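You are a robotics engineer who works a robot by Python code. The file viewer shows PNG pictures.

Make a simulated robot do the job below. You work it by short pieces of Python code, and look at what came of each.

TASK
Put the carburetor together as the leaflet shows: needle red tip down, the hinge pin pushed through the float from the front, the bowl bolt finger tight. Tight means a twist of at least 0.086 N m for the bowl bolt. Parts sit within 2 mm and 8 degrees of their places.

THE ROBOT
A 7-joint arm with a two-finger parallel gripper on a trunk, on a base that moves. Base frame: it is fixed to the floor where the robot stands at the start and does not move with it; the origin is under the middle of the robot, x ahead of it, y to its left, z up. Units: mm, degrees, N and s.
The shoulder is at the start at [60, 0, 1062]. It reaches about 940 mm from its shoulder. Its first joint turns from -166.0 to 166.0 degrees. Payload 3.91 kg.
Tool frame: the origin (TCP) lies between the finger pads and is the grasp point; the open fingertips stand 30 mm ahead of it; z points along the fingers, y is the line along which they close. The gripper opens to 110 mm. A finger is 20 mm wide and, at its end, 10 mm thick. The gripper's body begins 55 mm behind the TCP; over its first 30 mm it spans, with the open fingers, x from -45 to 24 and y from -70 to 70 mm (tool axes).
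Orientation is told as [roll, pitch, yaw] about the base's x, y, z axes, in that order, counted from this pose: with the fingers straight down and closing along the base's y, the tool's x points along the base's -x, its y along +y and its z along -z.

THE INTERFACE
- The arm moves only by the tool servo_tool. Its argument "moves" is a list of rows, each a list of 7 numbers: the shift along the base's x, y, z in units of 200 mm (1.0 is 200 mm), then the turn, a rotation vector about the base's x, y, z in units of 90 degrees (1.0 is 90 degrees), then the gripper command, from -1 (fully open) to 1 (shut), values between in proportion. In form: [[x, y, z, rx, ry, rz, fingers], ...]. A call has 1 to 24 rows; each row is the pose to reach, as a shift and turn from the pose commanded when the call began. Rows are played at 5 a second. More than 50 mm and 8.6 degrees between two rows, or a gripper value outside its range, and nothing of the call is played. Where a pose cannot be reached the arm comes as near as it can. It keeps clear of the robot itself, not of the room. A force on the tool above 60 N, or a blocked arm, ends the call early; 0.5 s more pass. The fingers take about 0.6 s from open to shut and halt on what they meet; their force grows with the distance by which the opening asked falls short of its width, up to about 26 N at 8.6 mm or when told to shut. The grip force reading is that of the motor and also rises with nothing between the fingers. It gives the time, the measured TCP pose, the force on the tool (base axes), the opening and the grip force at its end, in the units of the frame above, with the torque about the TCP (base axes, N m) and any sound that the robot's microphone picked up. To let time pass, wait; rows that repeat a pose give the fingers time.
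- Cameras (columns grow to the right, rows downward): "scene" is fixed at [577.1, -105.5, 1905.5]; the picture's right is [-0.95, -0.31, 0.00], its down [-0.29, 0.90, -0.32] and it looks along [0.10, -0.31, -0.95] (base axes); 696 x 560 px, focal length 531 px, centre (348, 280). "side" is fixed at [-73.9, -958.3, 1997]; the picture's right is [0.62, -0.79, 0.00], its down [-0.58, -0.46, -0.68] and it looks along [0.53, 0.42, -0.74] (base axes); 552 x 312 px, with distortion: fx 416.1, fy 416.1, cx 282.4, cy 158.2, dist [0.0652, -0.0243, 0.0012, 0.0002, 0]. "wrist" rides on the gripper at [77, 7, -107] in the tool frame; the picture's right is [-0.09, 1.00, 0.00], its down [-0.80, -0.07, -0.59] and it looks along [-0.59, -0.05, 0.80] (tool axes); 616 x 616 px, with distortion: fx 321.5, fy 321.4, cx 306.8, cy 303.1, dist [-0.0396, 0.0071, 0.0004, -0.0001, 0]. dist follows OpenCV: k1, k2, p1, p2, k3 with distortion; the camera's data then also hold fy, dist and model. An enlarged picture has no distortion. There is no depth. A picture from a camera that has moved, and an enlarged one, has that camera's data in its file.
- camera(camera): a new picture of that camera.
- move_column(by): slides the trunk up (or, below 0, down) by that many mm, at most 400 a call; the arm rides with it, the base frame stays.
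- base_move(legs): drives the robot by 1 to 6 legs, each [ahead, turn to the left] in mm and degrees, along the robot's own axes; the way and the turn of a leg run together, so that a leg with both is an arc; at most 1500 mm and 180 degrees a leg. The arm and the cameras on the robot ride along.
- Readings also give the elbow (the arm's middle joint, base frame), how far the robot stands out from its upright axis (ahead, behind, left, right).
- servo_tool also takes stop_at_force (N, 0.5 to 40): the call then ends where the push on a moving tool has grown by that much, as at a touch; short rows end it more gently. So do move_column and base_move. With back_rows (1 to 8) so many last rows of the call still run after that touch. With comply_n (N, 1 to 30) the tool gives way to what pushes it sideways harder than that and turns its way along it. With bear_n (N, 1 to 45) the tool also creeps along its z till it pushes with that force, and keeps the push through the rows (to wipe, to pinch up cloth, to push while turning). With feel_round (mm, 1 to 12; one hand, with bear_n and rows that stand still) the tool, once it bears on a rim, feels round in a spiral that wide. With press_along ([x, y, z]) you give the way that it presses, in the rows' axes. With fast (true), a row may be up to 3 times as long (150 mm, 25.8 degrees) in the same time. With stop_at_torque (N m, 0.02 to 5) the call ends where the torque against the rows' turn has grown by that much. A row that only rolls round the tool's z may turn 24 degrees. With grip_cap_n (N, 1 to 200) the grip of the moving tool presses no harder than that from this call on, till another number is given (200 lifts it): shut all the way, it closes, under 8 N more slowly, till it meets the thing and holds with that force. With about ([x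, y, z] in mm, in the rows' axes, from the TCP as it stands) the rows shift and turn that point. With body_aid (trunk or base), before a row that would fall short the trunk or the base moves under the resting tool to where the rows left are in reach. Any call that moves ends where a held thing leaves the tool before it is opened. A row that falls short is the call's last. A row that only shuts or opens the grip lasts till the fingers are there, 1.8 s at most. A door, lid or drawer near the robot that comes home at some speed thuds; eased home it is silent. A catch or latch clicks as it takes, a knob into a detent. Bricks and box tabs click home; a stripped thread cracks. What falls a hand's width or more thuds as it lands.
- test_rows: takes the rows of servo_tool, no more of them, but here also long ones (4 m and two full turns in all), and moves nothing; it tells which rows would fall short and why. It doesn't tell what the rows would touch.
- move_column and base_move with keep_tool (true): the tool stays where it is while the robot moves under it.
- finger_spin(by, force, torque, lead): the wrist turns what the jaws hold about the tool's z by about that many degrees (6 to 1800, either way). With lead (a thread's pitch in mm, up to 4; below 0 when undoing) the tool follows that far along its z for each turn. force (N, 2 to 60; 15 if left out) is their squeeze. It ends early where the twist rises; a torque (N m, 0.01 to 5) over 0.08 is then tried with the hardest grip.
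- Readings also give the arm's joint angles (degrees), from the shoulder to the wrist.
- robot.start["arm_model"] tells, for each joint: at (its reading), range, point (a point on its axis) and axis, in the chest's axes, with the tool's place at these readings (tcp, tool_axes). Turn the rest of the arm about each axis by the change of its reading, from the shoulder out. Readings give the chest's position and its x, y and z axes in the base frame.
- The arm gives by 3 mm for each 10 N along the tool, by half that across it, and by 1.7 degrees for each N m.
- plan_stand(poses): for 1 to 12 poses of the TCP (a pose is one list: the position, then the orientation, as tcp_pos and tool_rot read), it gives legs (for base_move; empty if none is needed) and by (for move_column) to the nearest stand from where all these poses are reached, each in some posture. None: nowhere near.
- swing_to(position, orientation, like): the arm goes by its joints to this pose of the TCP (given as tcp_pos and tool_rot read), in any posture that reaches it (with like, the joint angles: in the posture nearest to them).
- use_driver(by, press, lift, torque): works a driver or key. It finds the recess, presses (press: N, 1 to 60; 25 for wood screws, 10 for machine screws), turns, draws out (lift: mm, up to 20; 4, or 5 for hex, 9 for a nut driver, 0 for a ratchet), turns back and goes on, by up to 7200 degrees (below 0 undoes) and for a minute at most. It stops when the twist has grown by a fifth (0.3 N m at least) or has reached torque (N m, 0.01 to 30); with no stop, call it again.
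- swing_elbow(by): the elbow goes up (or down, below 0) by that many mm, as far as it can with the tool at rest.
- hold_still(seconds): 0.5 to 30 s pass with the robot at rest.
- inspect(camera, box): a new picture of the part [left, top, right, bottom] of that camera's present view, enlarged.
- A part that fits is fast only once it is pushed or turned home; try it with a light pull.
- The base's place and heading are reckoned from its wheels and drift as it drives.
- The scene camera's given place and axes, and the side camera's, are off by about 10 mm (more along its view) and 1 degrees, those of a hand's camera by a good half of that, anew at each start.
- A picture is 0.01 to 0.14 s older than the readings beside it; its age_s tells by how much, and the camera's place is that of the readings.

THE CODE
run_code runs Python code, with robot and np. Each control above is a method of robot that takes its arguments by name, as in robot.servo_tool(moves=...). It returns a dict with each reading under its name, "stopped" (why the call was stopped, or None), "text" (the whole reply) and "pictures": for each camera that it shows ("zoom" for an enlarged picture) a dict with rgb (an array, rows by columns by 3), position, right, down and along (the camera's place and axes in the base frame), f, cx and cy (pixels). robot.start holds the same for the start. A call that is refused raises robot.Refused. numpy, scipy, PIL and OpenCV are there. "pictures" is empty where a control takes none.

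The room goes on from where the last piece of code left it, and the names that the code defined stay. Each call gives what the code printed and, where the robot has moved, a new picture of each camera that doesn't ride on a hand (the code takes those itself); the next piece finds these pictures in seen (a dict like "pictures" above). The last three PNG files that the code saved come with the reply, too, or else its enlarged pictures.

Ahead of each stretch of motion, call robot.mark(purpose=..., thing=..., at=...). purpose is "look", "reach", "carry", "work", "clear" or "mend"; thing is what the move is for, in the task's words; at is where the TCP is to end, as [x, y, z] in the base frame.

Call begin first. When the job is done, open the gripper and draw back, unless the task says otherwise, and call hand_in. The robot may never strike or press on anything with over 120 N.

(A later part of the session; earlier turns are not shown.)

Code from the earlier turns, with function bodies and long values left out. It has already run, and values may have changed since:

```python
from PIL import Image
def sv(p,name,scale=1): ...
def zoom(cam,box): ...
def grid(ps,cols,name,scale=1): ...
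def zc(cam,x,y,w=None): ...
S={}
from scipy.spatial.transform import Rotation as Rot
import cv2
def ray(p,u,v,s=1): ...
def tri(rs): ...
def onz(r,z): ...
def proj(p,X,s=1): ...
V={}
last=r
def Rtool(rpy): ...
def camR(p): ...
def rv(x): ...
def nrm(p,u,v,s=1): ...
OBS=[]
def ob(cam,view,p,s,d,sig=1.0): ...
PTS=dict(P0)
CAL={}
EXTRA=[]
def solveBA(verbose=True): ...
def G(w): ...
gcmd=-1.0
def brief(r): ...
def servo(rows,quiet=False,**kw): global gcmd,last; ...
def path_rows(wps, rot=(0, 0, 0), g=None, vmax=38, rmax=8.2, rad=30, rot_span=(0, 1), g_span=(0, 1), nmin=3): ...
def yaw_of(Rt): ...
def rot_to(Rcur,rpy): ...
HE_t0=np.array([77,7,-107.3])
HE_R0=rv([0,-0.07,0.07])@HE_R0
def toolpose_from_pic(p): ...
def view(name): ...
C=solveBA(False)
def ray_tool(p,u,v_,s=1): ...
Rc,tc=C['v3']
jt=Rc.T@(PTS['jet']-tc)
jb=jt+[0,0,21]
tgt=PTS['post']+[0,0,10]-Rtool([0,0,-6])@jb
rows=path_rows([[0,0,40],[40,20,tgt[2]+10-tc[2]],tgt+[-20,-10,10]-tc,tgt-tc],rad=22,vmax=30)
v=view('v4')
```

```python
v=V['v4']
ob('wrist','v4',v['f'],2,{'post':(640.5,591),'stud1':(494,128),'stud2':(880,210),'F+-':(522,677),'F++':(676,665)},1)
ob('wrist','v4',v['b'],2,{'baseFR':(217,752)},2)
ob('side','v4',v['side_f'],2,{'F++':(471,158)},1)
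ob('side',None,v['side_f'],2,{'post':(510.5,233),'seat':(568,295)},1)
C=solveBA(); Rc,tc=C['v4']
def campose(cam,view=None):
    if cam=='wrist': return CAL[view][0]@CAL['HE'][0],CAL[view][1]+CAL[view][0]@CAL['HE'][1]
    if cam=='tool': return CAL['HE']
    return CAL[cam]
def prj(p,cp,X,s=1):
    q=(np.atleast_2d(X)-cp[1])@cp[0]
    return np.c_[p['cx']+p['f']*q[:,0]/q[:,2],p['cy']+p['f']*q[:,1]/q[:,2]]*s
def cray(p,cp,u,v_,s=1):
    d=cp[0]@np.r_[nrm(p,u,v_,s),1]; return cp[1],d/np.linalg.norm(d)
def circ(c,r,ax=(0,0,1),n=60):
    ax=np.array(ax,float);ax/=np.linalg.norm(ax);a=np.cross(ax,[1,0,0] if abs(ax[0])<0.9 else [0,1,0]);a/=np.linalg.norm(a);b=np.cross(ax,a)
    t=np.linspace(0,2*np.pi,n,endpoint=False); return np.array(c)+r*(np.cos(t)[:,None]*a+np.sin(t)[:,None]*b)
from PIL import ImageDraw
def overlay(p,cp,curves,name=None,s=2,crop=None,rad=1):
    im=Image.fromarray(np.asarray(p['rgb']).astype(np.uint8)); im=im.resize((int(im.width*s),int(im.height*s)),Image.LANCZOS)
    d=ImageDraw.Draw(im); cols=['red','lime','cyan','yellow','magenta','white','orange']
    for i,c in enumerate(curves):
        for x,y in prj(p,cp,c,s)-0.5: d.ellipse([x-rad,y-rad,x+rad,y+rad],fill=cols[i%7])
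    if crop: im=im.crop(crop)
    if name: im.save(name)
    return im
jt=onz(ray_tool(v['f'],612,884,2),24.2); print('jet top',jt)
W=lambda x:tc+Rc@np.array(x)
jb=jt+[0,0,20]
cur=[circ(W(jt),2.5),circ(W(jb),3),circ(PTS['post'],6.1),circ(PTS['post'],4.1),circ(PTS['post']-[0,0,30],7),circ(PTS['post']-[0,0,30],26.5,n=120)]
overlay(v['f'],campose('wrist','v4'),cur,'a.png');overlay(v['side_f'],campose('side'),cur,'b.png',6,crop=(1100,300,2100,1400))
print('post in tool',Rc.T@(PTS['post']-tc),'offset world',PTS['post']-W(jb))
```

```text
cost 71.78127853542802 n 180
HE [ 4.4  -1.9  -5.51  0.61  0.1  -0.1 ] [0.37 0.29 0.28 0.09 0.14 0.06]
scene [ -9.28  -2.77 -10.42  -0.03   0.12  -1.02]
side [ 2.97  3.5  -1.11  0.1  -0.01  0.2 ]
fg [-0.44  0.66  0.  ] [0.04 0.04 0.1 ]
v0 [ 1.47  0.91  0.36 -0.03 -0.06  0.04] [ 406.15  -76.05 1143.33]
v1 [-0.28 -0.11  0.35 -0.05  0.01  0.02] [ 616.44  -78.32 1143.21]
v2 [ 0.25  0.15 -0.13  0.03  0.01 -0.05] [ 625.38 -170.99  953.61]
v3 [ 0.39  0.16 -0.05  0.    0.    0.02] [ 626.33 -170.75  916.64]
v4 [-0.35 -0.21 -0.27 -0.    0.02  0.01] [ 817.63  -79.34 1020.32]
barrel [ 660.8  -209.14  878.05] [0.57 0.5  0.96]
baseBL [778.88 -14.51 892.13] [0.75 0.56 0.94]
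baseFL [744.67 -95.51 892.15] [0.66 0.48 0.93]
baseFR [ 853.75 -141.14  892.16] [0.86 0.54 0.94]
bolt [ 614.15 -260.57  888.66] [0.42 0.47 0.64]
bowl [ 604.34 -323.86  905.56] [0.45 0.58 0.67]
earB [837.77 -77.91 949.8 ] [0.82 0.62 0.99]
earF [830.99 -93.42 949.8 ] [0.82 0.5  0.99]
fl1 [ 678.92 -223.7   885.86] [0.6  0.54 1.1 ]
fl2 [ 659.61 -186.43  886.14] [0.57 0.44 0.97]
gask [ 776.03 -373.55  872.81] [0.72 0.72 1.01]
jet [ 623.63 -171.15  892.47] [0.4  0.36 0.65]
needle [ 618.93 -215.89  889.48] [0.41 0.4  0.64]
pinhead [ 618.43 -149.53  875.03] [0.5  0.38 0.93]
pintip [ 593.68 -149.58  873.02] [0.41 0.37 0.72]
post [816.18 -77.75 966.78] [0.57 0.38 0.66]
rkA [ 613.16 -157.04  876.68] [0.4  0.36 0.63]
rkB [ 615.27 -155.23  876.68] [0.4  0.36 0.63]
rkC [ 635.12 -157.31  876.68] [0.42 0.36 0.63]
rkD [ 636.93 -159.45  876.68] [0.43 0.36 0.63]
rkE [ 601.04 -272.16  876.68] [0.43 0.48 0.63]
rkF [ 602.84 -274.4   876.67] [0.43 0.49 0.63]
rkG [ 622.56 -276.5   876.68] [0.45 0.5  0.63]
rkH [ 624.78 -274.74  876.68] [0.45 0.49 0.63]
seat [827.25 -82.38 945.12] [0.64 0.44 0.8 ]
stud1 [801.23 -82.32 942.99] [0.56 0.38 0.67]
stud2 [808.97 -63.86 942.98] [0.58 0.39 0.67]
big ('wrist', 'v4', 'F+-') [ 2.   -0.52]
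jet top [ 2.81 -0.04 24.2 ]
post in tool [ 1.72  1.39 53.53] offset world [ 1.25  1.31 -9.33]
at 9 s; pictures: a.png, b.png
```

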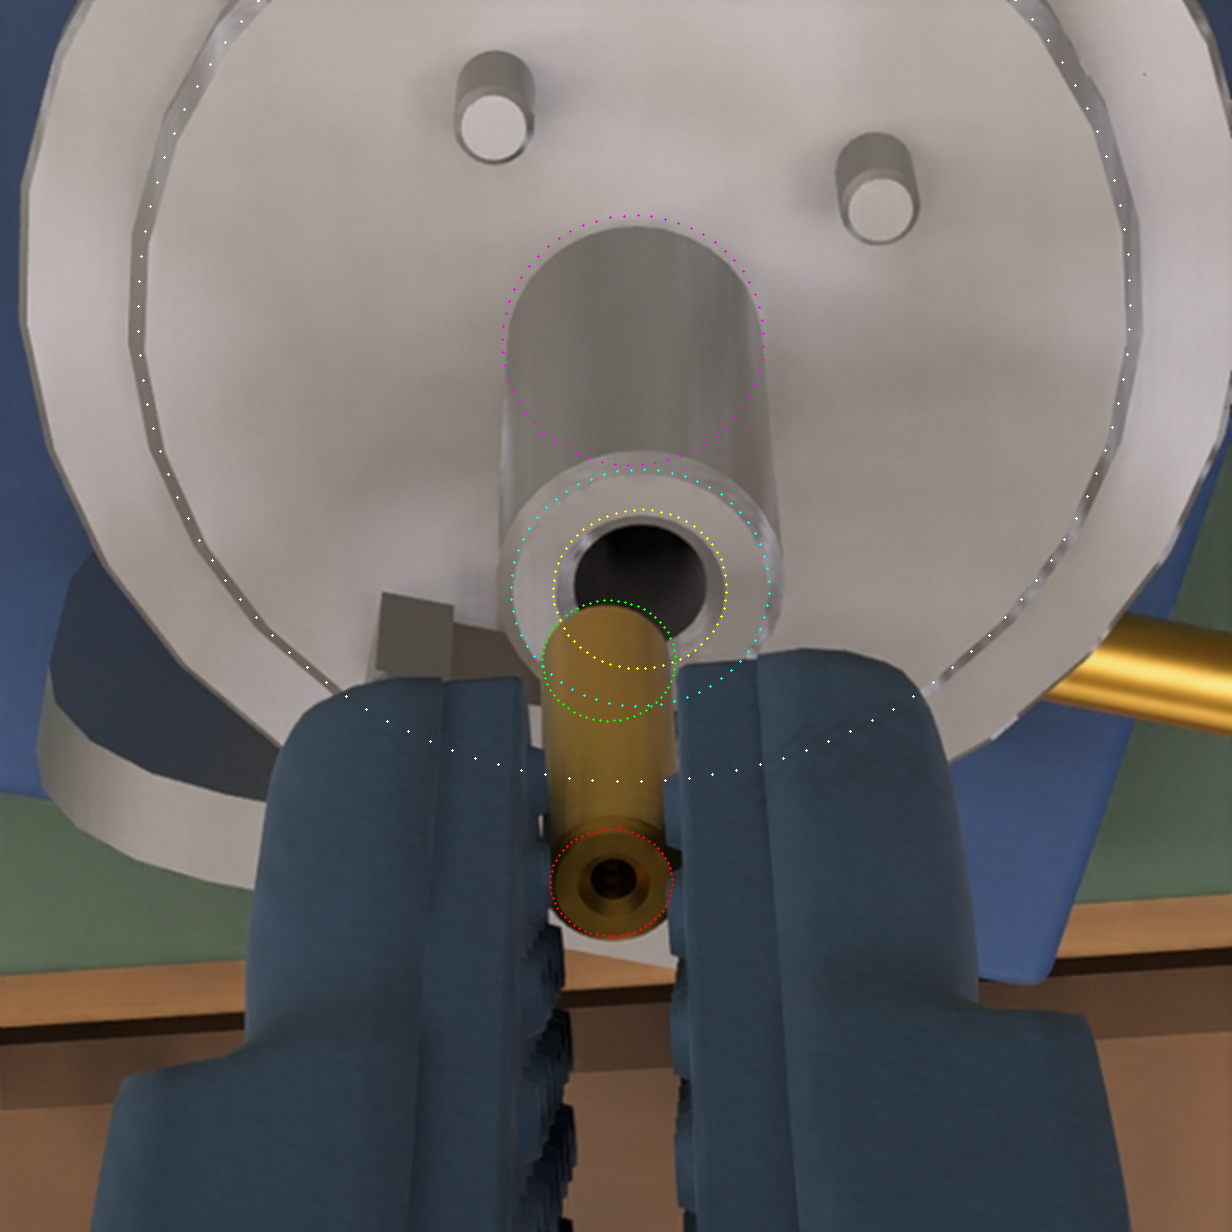

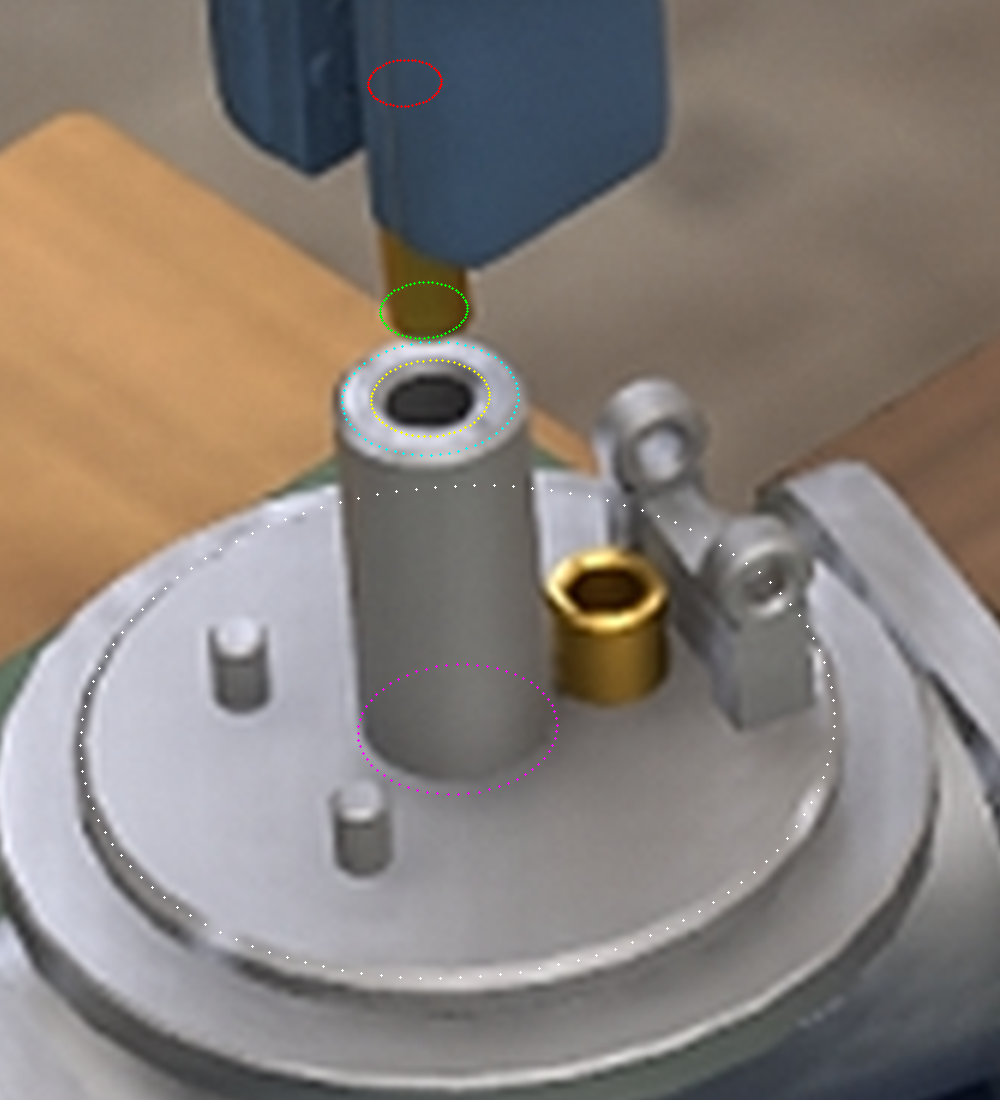

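```python
def mv(d,rot=(0,0,0),g=None,n=3,hold=1,**kw):
    d=np.array(d,float);rot=np.array(rot,float);g0=gcmd;g1=g0 if g is None else g
    rows=[list(d*t/200)+list(rot*t/90)+[g1] for t in np.arange(1,n+1)/n]
    return servo(rows+[rows[-1]]*hold,**kw)
r=mv([1.2,1.35,-7.5],n=2)
v=view('v5'); v['f']=zc('wrist',313,245); v['side_f']=zc('side',249,106,60)
sv(v['f'],'a.png',2); sv(v['side_f'],'c.png',2)
```

```text
{'clock': 10.1, 'tcp_pos': [820.3, -75.1, 1012.6], 'tool_rot': [0.1, -0.1, -5.9], 'contact_force': [-0.8, -0.1, -0.2], 'torque': [0.01, 0.0, 0.01], 'grip_width': 4.8, 'finger_force': 11.4, 'stopped': None} j [4.7, 32.0, -4.4, 88.9, 2.7, 59.1, -4.0] chest [211.7, 0.1, 1062.4]
  | joints allow a turn about the tool's z of: [220.0, -210.0]
at 10 s; pictures: scene, side, a.png, c.png
```

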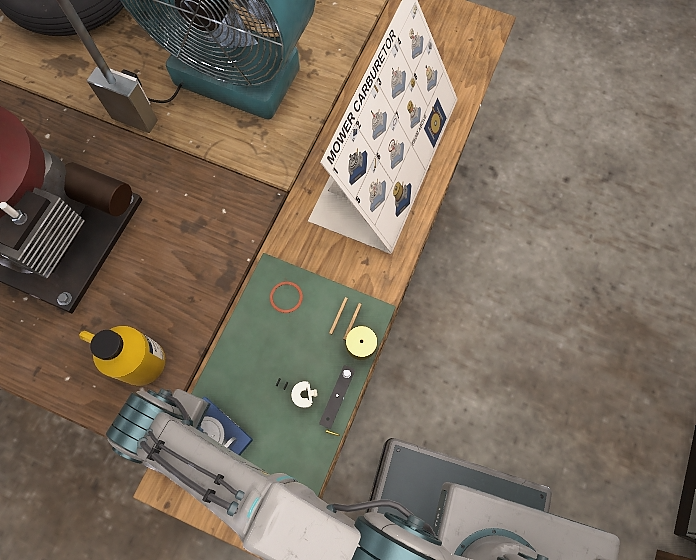

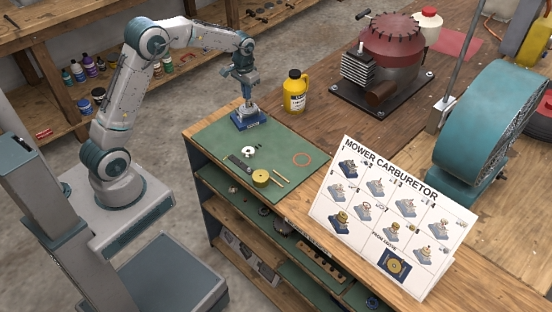

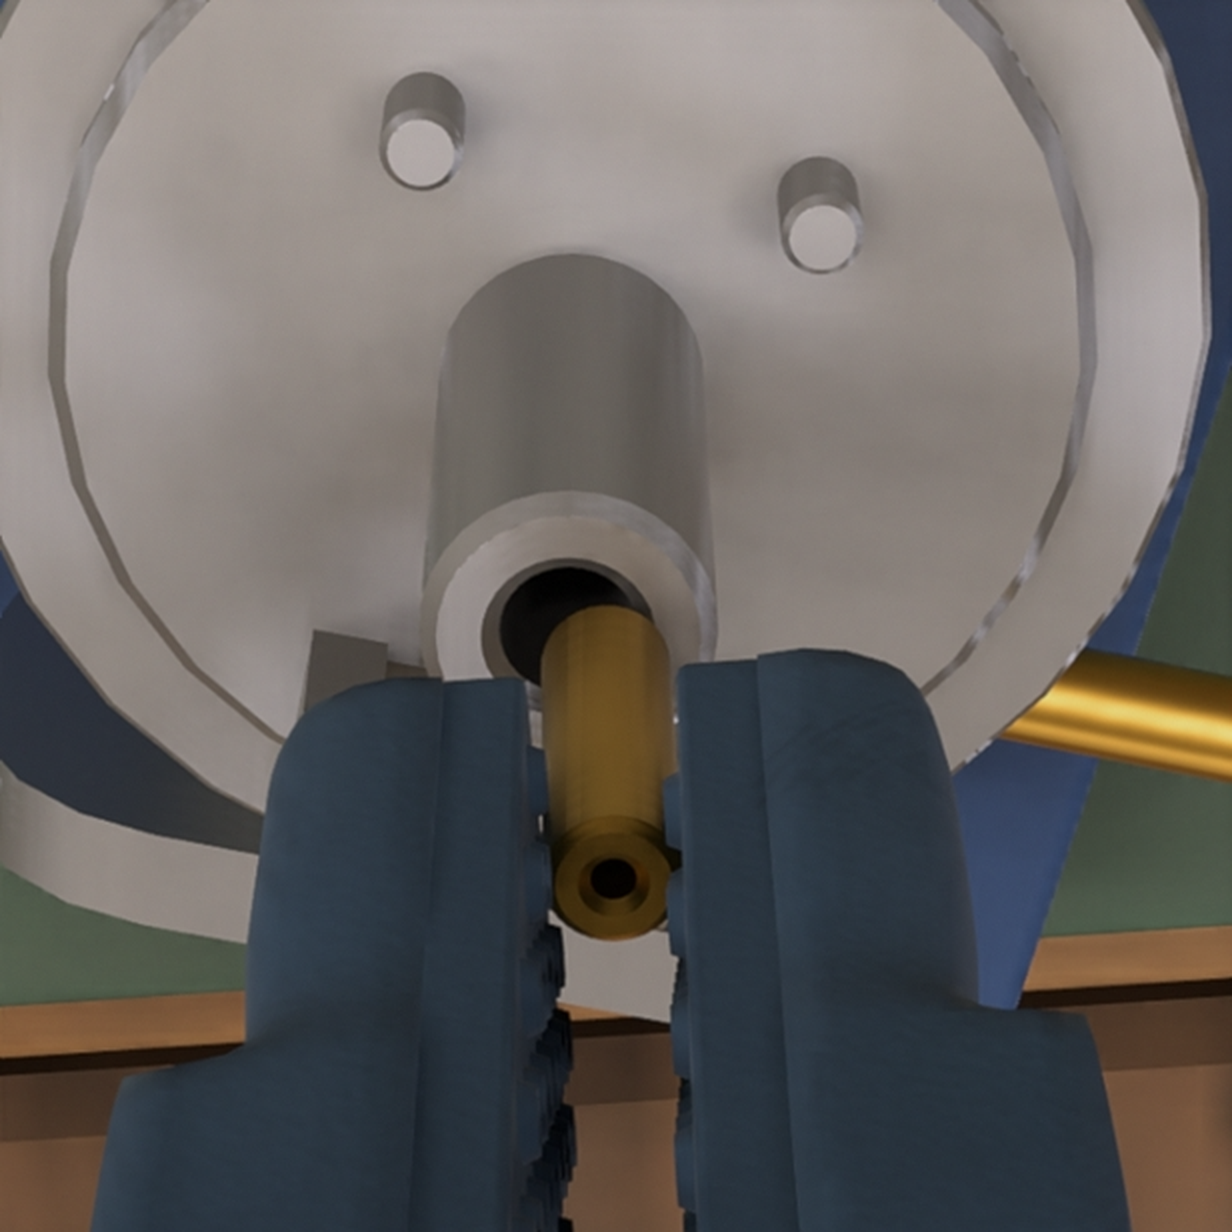

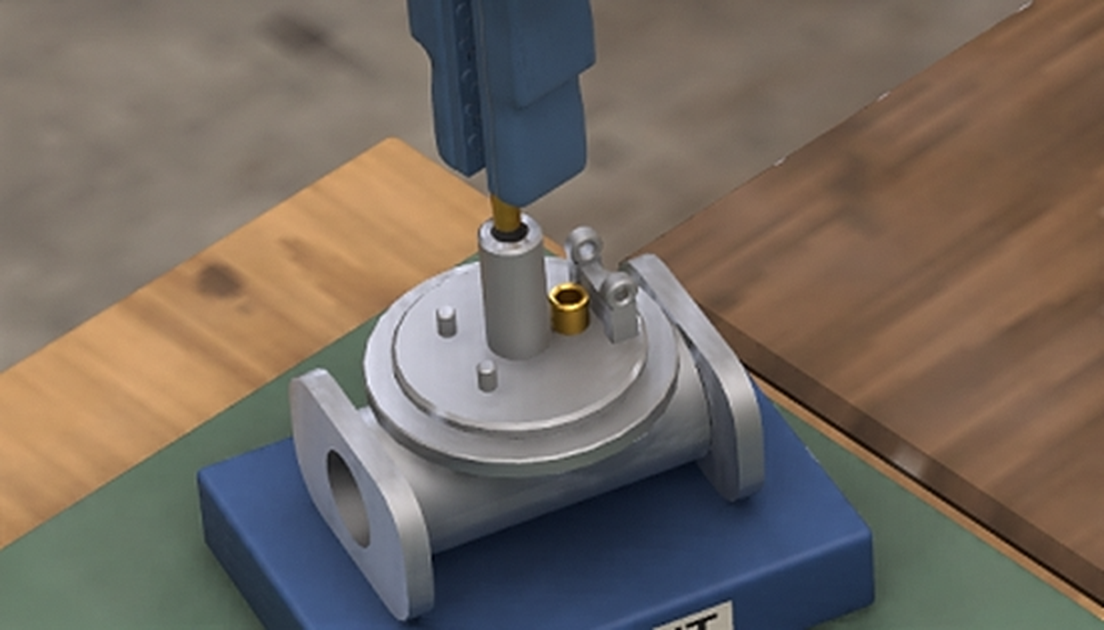

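```python
from scipy.ndimage import map_coordinates,gaussian_filter
def gray(p,sig=0.8):
    if '_g' not in p: p['_g']=np.stack([gaussian_filter(np.asarray(p['rgb'])[...,k].astype(float),sig) for k in range(3)],-1)
    return p['_g']
def find_edges(p,uv,nn,rng=4,thr=4,pol=0):
    g=gray(p);H,Wd=g.shape[:2];s=np.arange(-rng-1,rng+1.01,0.25)
    X=uv[:,0,None]+nn[:,0,None]*s-0.5;Y=uv[:,1,None]+nn[:,1,None]*s-0.5
    prof=np.stack([map_coordinates(g[...,k],[Y,X],order=1,mode='nearest') for k in range(3)],-1)
    dv=(prof[:,4:]-prof[:,:-4]); sc=s[2:-2]
    d=np.linalg.norm(dv,axis=2)/np.sqrt(3) if pol==0 else pol*dv.mean(2)
    d=gaussian_filter(d,(0,1.5))
    i=d.argmax(1); ok=(i>1)&(i<len(sc)-2)&(d.max(1)>thr)&(uv[:,0]>rng+2)&(uv[:,0]<Wd-rng-2)&(uv[:,1]>rng+2)&(uv[:,1]<H-rng-2)
    return uv+nn*sc[i][:,None],ok
def curve_normals(uv,closed=True):
    t=(np.roll(uv,-1,0)-np.roll(uv,1,0)) if closed else np.gradient(uv,axis=0)
    n=np.c_[t[:,1],-t[:,0]]; n/=np.linalg.norm(n,axis=1)[:,None]
    if closed and np.sum(n*(uv-uv.mean(0)))<0: n=-n
    return n
v=V['v5']
p2=zc('wrist',313,245)
print(np.abs(gray(p2,2)-gray(v['f'],2)).mean(), cv2.phaseCorrelate(gray(p2)[:300,:,1],gray(v['f'])[:300,:,1]))
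del v['f']['_g']
v['b']=zc('wrist',313,235,200); v['w2']=zc('wrist',313,180,360)
sv(v['w2'],'a.png',2)
ob('wrist','v5',v['f'],2,{'post':(569,638),'stud1':(420,152),'stud2':(822,237)},1)
ob('side','v5',v['side_f'],2,{'F++':(469,177)},1)
C=solveBA(False); Rc,tc=C['v5']; print(tc-C['v4'][1],PTS['post']-W(jb))
```

```text
8.988027319170262 ((0.5045032262642053, -0.0021756597935507216), 0.9802887435244466)
[ 2.1   3.1  -7.87] [-0.83 -1.74 -1.45]
at 10 s; pictures: a.png
```

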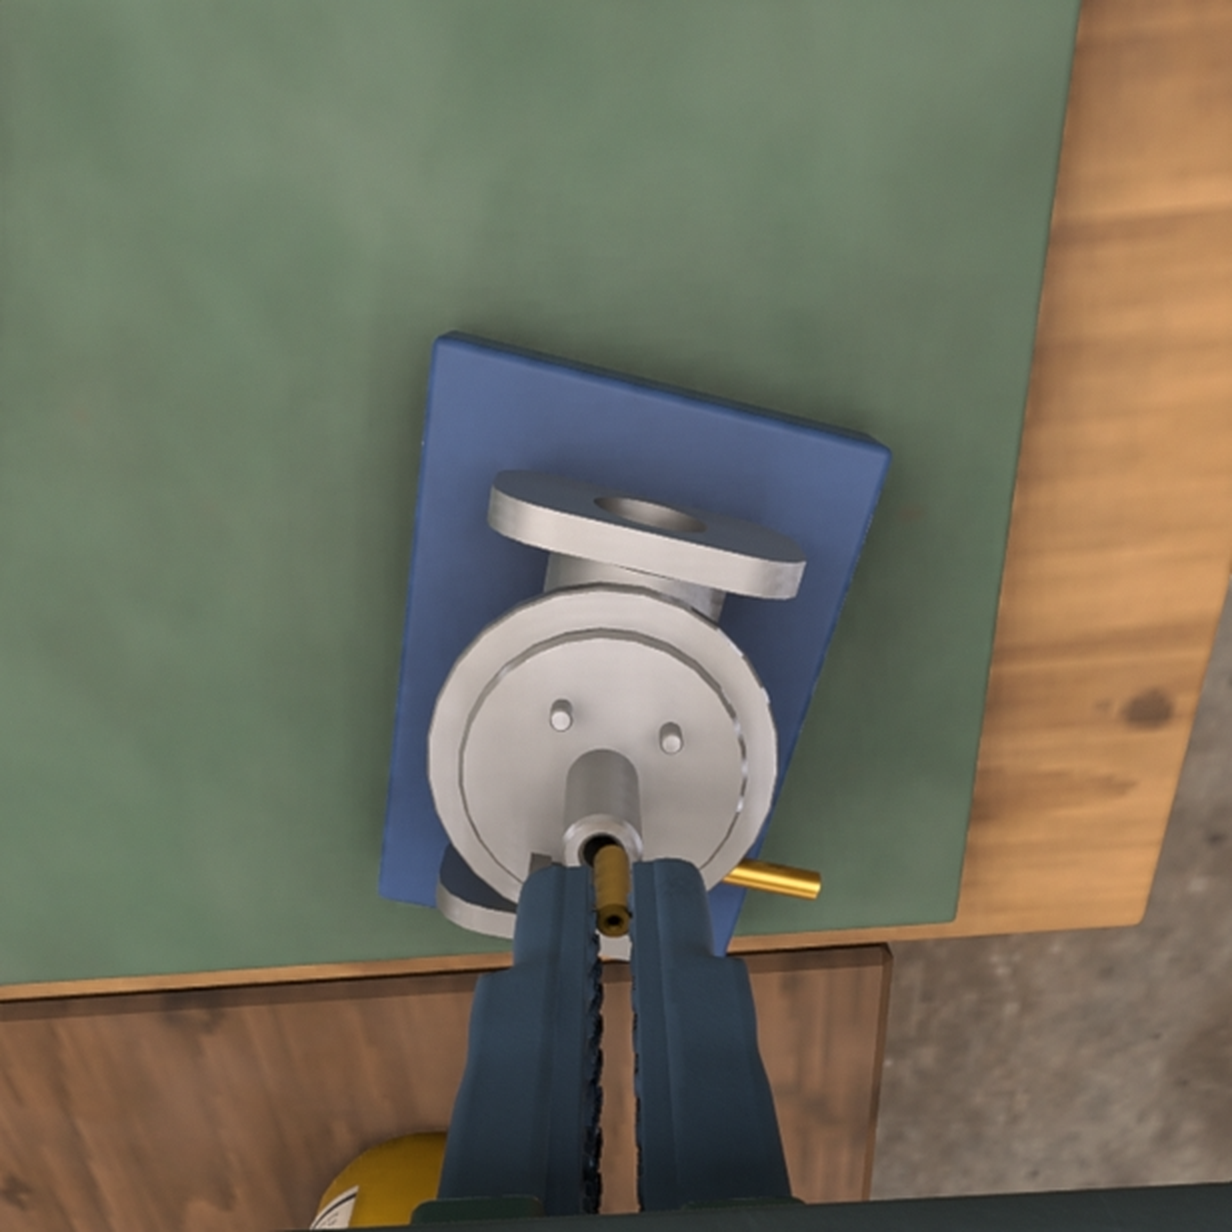

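```python
ob('wrist','v5',v['w2'],2,{'baseFL':(436,342),'baseBL':(889,454),'baseFR':(381,896)},2)
r=mv([-0.7,-1.1,0],n=1,hold=2)
v=view('v6'); v['f']=zc('wrist',313,245); v['side_f']=zc('side',249,106,60)
sv(v['f'],'a.png',2)
```

```text
{'clock': 10.7, 'tcp_pos': [817.3, -77.3, 1012.4], 'tool_rot': [0.1, -0.1, -5.9], 'contact_force': [-0.4, 0.0, 0.0], 'torque': [0.02, 0.0, 0.01], 'grip_width': 4.8, 'finger_force': 10.9, 'stopped': None} j [4.8, 31.8, -4.4, 89.3, 2.7, 58.9, -4.2] chest [211.7, 0.0, 1062.4]
  | mean force: [0.03, -0.03, -0.07]
  | joints allow a turn about the tool's z of: [220.0, -210.0]
at 11 s; pictures: scene, side, a.png
```

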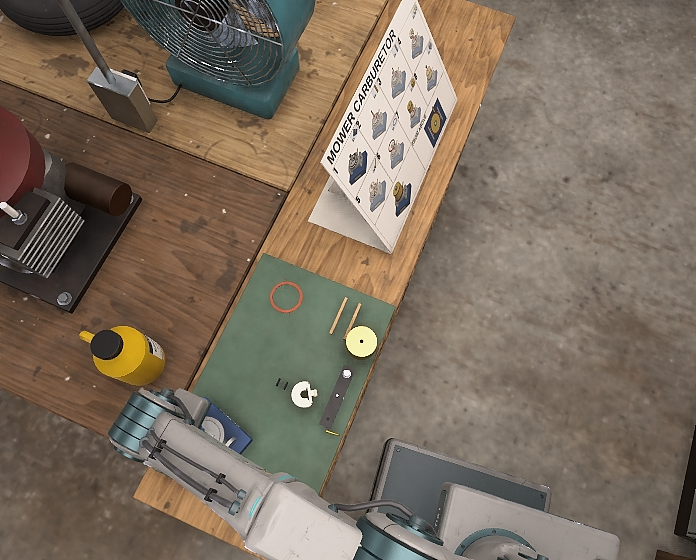

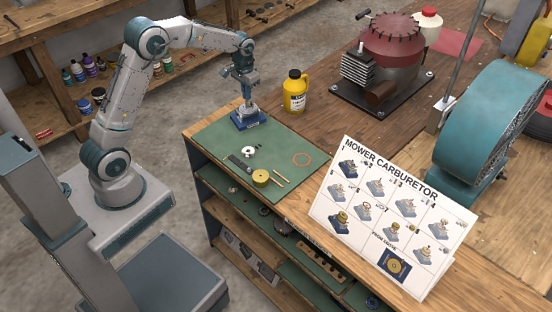

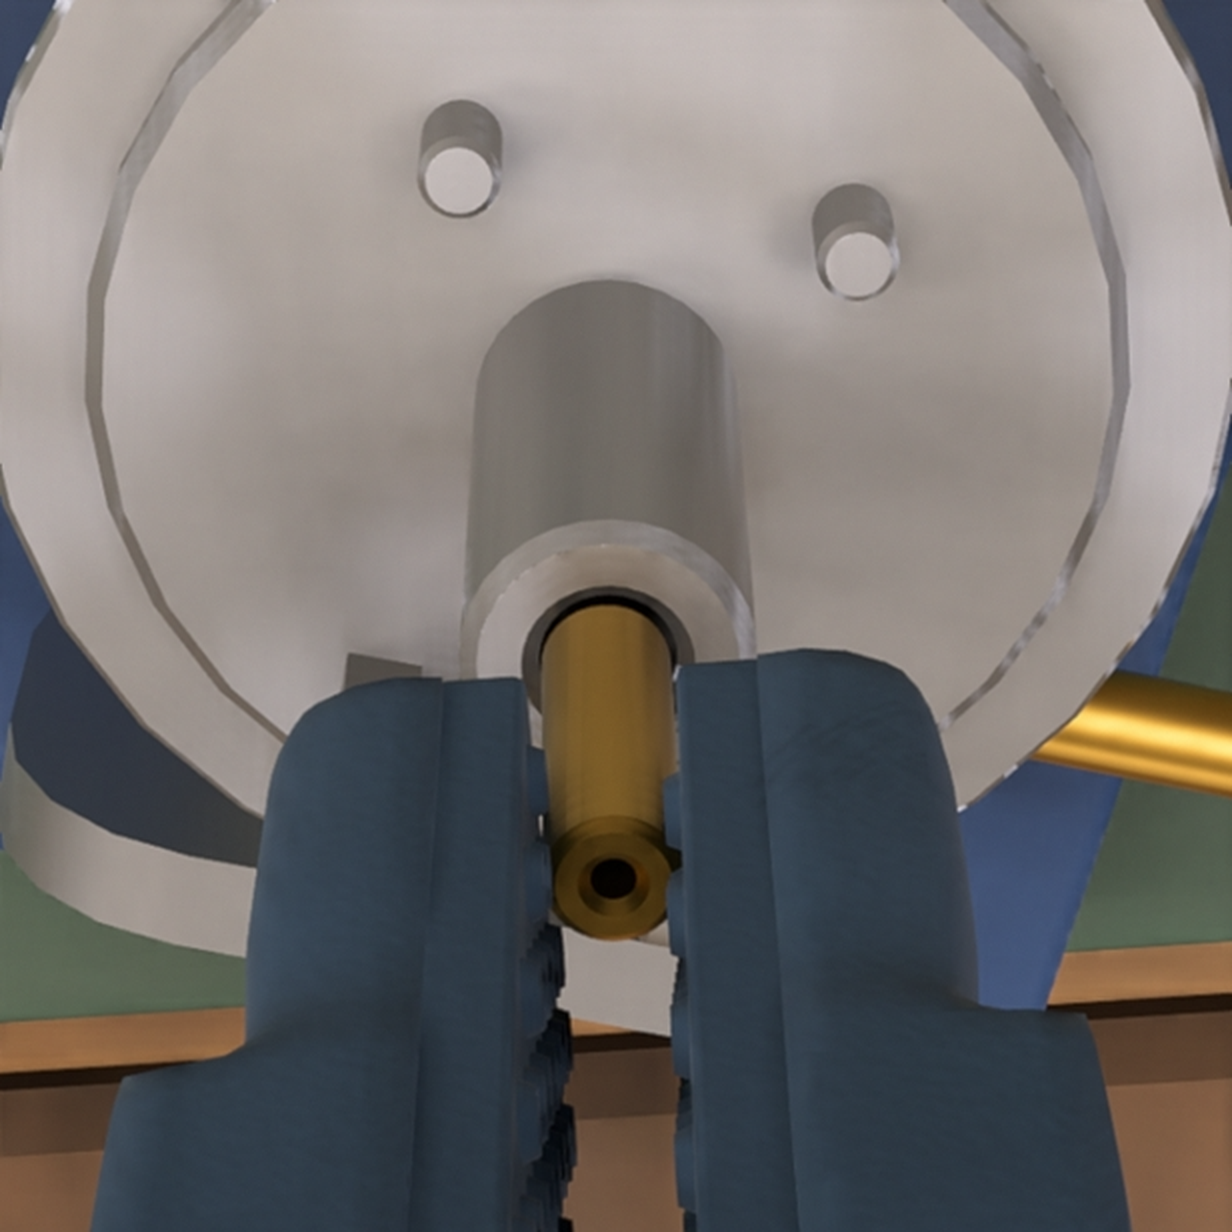

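```python
ob('wrist','v6',v['f'],2,{'post':(609.5,666),'stud1':(458,181),'stud2':(858,265)},1)
C=solveBA(False); Rc,tc=C['v6']; off=PTS['post']-W(jb); print(tc-C['v5'][1],off)
rows=[[0.4/200,0,-dz/200,0,0,0,1] for dz in (1,3,6,9,12,13.5)]
r=servo(rows,stop_at_force=4)
v=view('v7'); v['f']=zc('wrist',313,245); v['side_f']=zc('side',249,106,60)
sv(v['f'],'a.png',2)
```

```text
[-1.86 -1.55  0.22] [ 1.01 -0.2  -1.67]
{'clock': 12.5, 'tcp_pos': [819.3, -77.6, 999.2], 'tool_rot': [0.2, -0.2, -5.9], 'contact_force': [1.5, 1.4, 0.5], 'torque': [0.01, -0.05, 0.0], 'grip_width': 4.8, 'finger_force': 11.5, 'stopped': None} j [4.9, 32.7, -4.3, 90.2, 2.8, 57.1, -4.3] chest [211.8, 0.1, 1062.4]
  | joints allow a turn about the tool's z of: [220.0, -210.0]
at 12 s; pictures: scene, side, a.png
```

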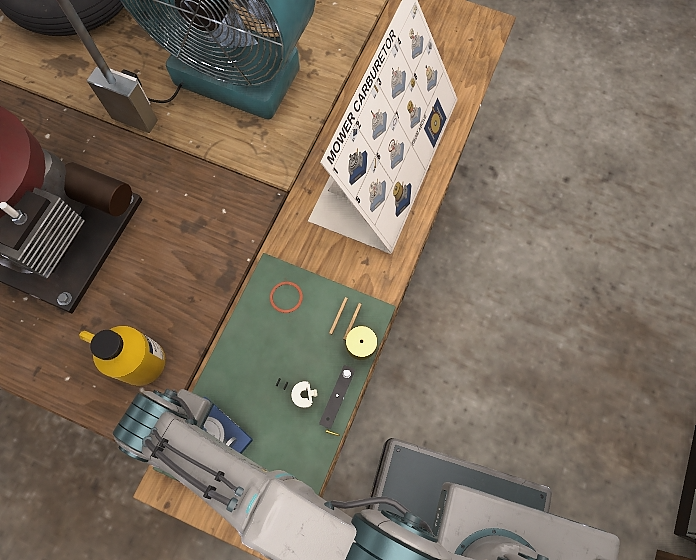

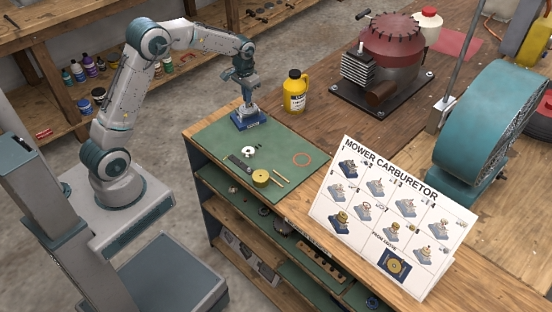

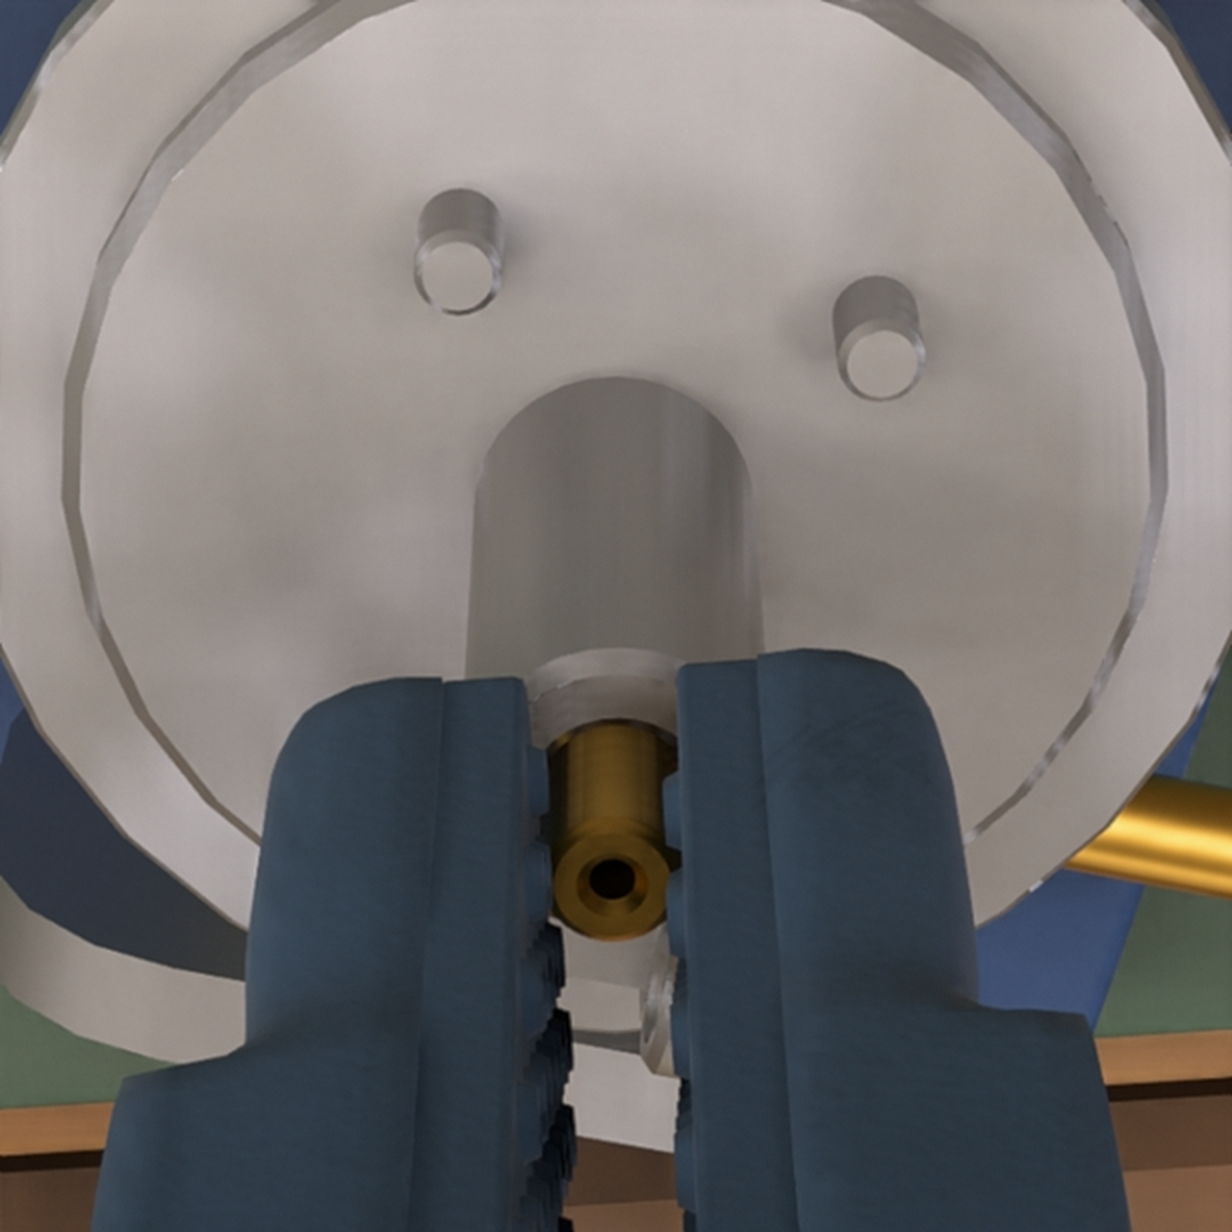

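```python
robot.mark(purpose='clear',thing='jet tube',at=last['tcp_pos'])
r=servo([[0,0,0,0,0,0,G(22)]])
v=view('v8'); v['f']=zc('wrist',313,260); v['side_f']=zc('side',249,106,60); v['w2']=zc('wrist',313,200,330)
sv(v['f'],'a.png',2); sv(v['side_f'],'b.png',2)
```

```text
{'clock': 13.0, 'tcp_pos': [819.4, -77.6, 999.1], 'tool_rot': [0.2, -0.1, -5.9], 'contact_force': [0.3, 0.4, -0.1], 'torque': [-0.04, -0.01, 0.04], 'grip_width': 21.9, 'finger_force': 0.0, 'stopped': None} j [4.9, 32.7, -4.3, 90.1, 2.8, 57.1, -4.3] chest [211.7, 0.0, 1062.4]
  | mean force: [-0.1, -0.06, -0.21]
  | joints allow a turn about the tool's z of: [220.0, -210.0]
at 13 s; pictures: scene, side, a.png, b.png
```

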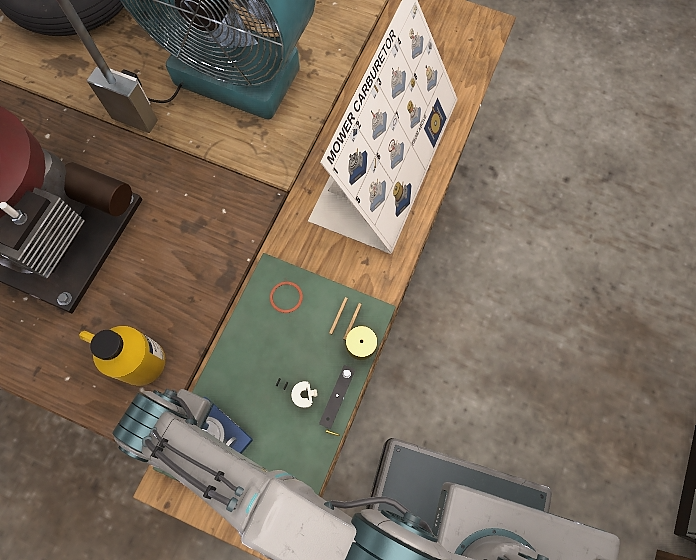

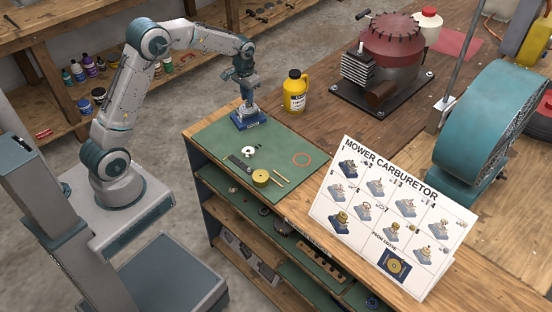

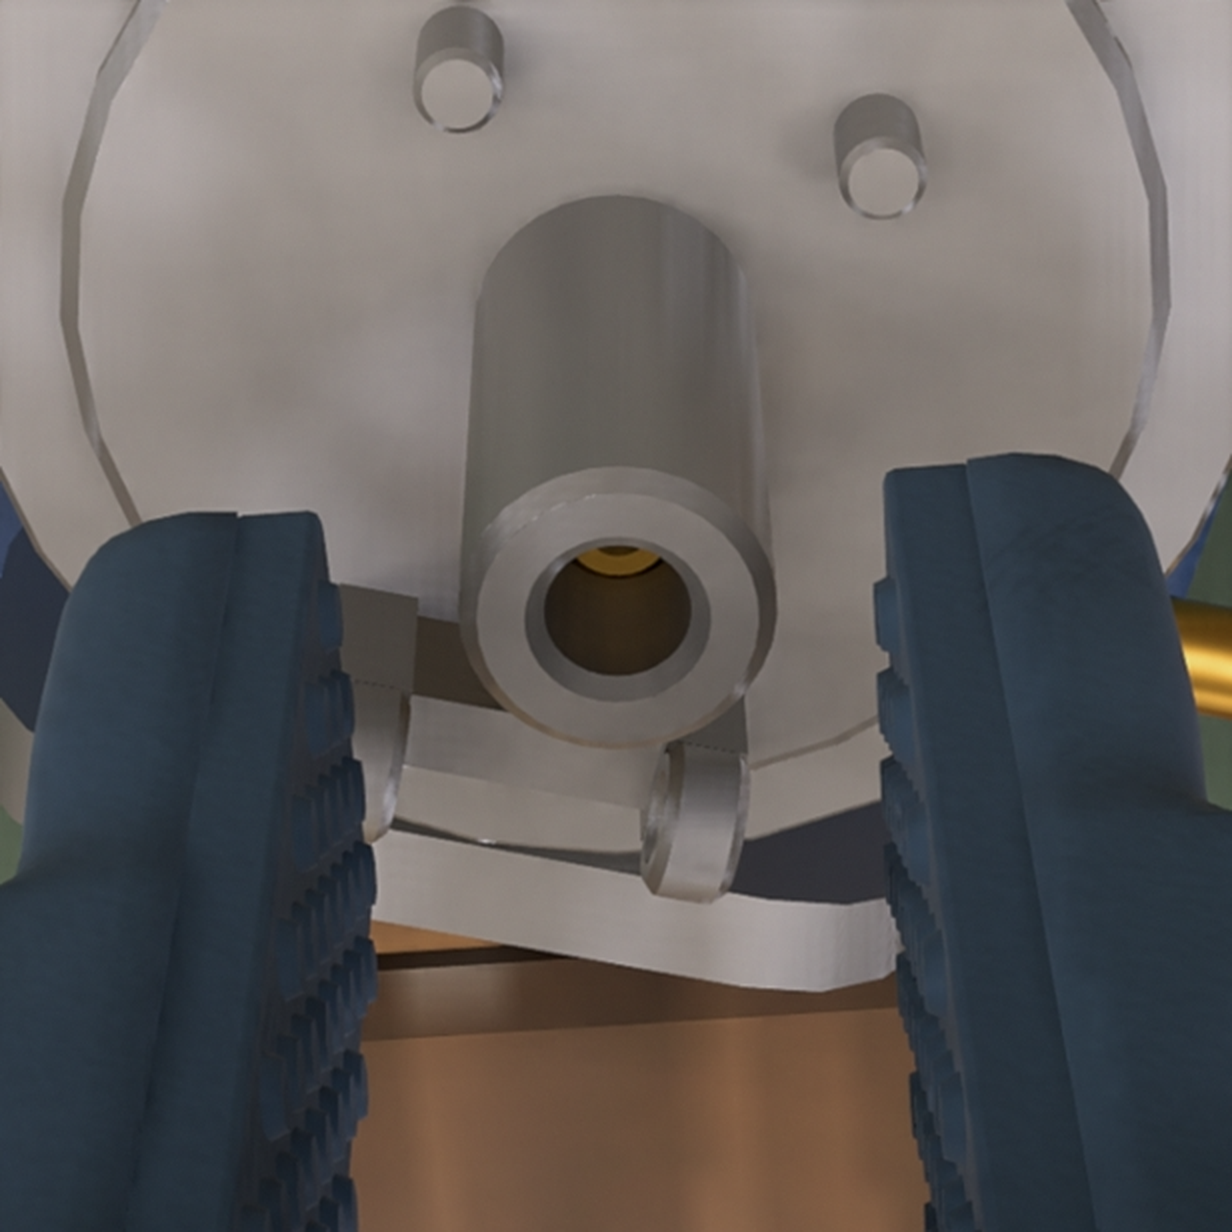

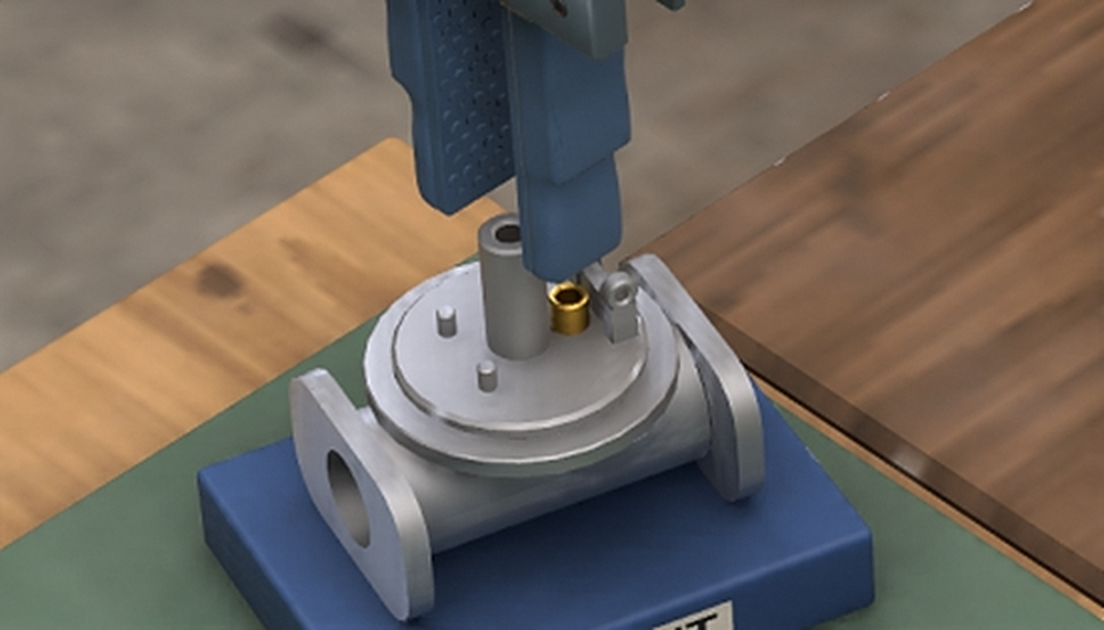

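```python
v=V['v8']
ob('wrist','v8',v['f'],2,{'post':(617.5,620),'stud1':(457.5,94),'stud2':(883,183),'F+-':(318,511),'F++':(884,473)},1)
ob('side','v8',v['side_f'],2,{'F++':(448,215)},1)
C=solveBA(False); print(C['v8'][1],PTS['post'],C['HE'][1])
BY=-22.7
RB=rv([0,0,BY]); OB=PTS['post'].copy()
B=lambda X: OB+np.asarray(X,float)@RB.T
toB=lambda X:(np.asarray(X)-OB)@RB
for k in ['seat','earF','earB','stud1','stud2','baseFL','baseFR','baseBL']: print(k,toB(PTS[k]))
def seg(a,b,n=20): return np.linspace(np.array(a,float),np.array(b,float),n)
EX,EZ=20,-17
def bodycurves():
    return [B(np.r_[circ([0,0,0],6.05),circ([0,0,0],4.0),circ([0,0,-29],6.9)]),B(np.r_[circ([12,0,-21.5],4.2),circ([12,0,-21.5],2.8)]),
     B(np.concatenate([circ([EX,y,EZ],4,(0,1,0),40) for y in(-10,-7,7,10)])),B(np.concatenate([circ([EX,y,EZ],2.3,(0,1,0),30) for y in(-10.5,6.5)])),
     B(np.r_[circ([0,0,-29],25.8,n=150),circ([0,0,-32],33,n=150)])]
cur=bodycurves()
overlay(v['f'],campose('wrist','v8'),cur,'a.png')
overlay(S['side_body'],campose('side'),cur,'b.png',10,crop=(2300,350,3400,1250))
overlay(S['sc_body'],campose('scene'),cur,'c.png',7,crop=(1300,1100,2400,2100))
```

```text
[818.55 -77.99 999.04] [816.39 -77.5  966.87] [  81.51    5.07 -112.78]
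seat [ 11.96  -0.   -21.67]
earF [ 19.68  -8.76 -16.97]
earB [ 19.94   8.18 -16.97]
stud1 [-12.09 -10.02 -23.78]
stud2 [-12.06  10.   -23.8 ]
baseFL [-59.07 -44.05 -74.72]
baseFR [ 59.2  -43.97 -74.71]
baseBL [-58.87  43.98 -74.74]
at 13 s; pictures: a.png, b.png, c.png
```

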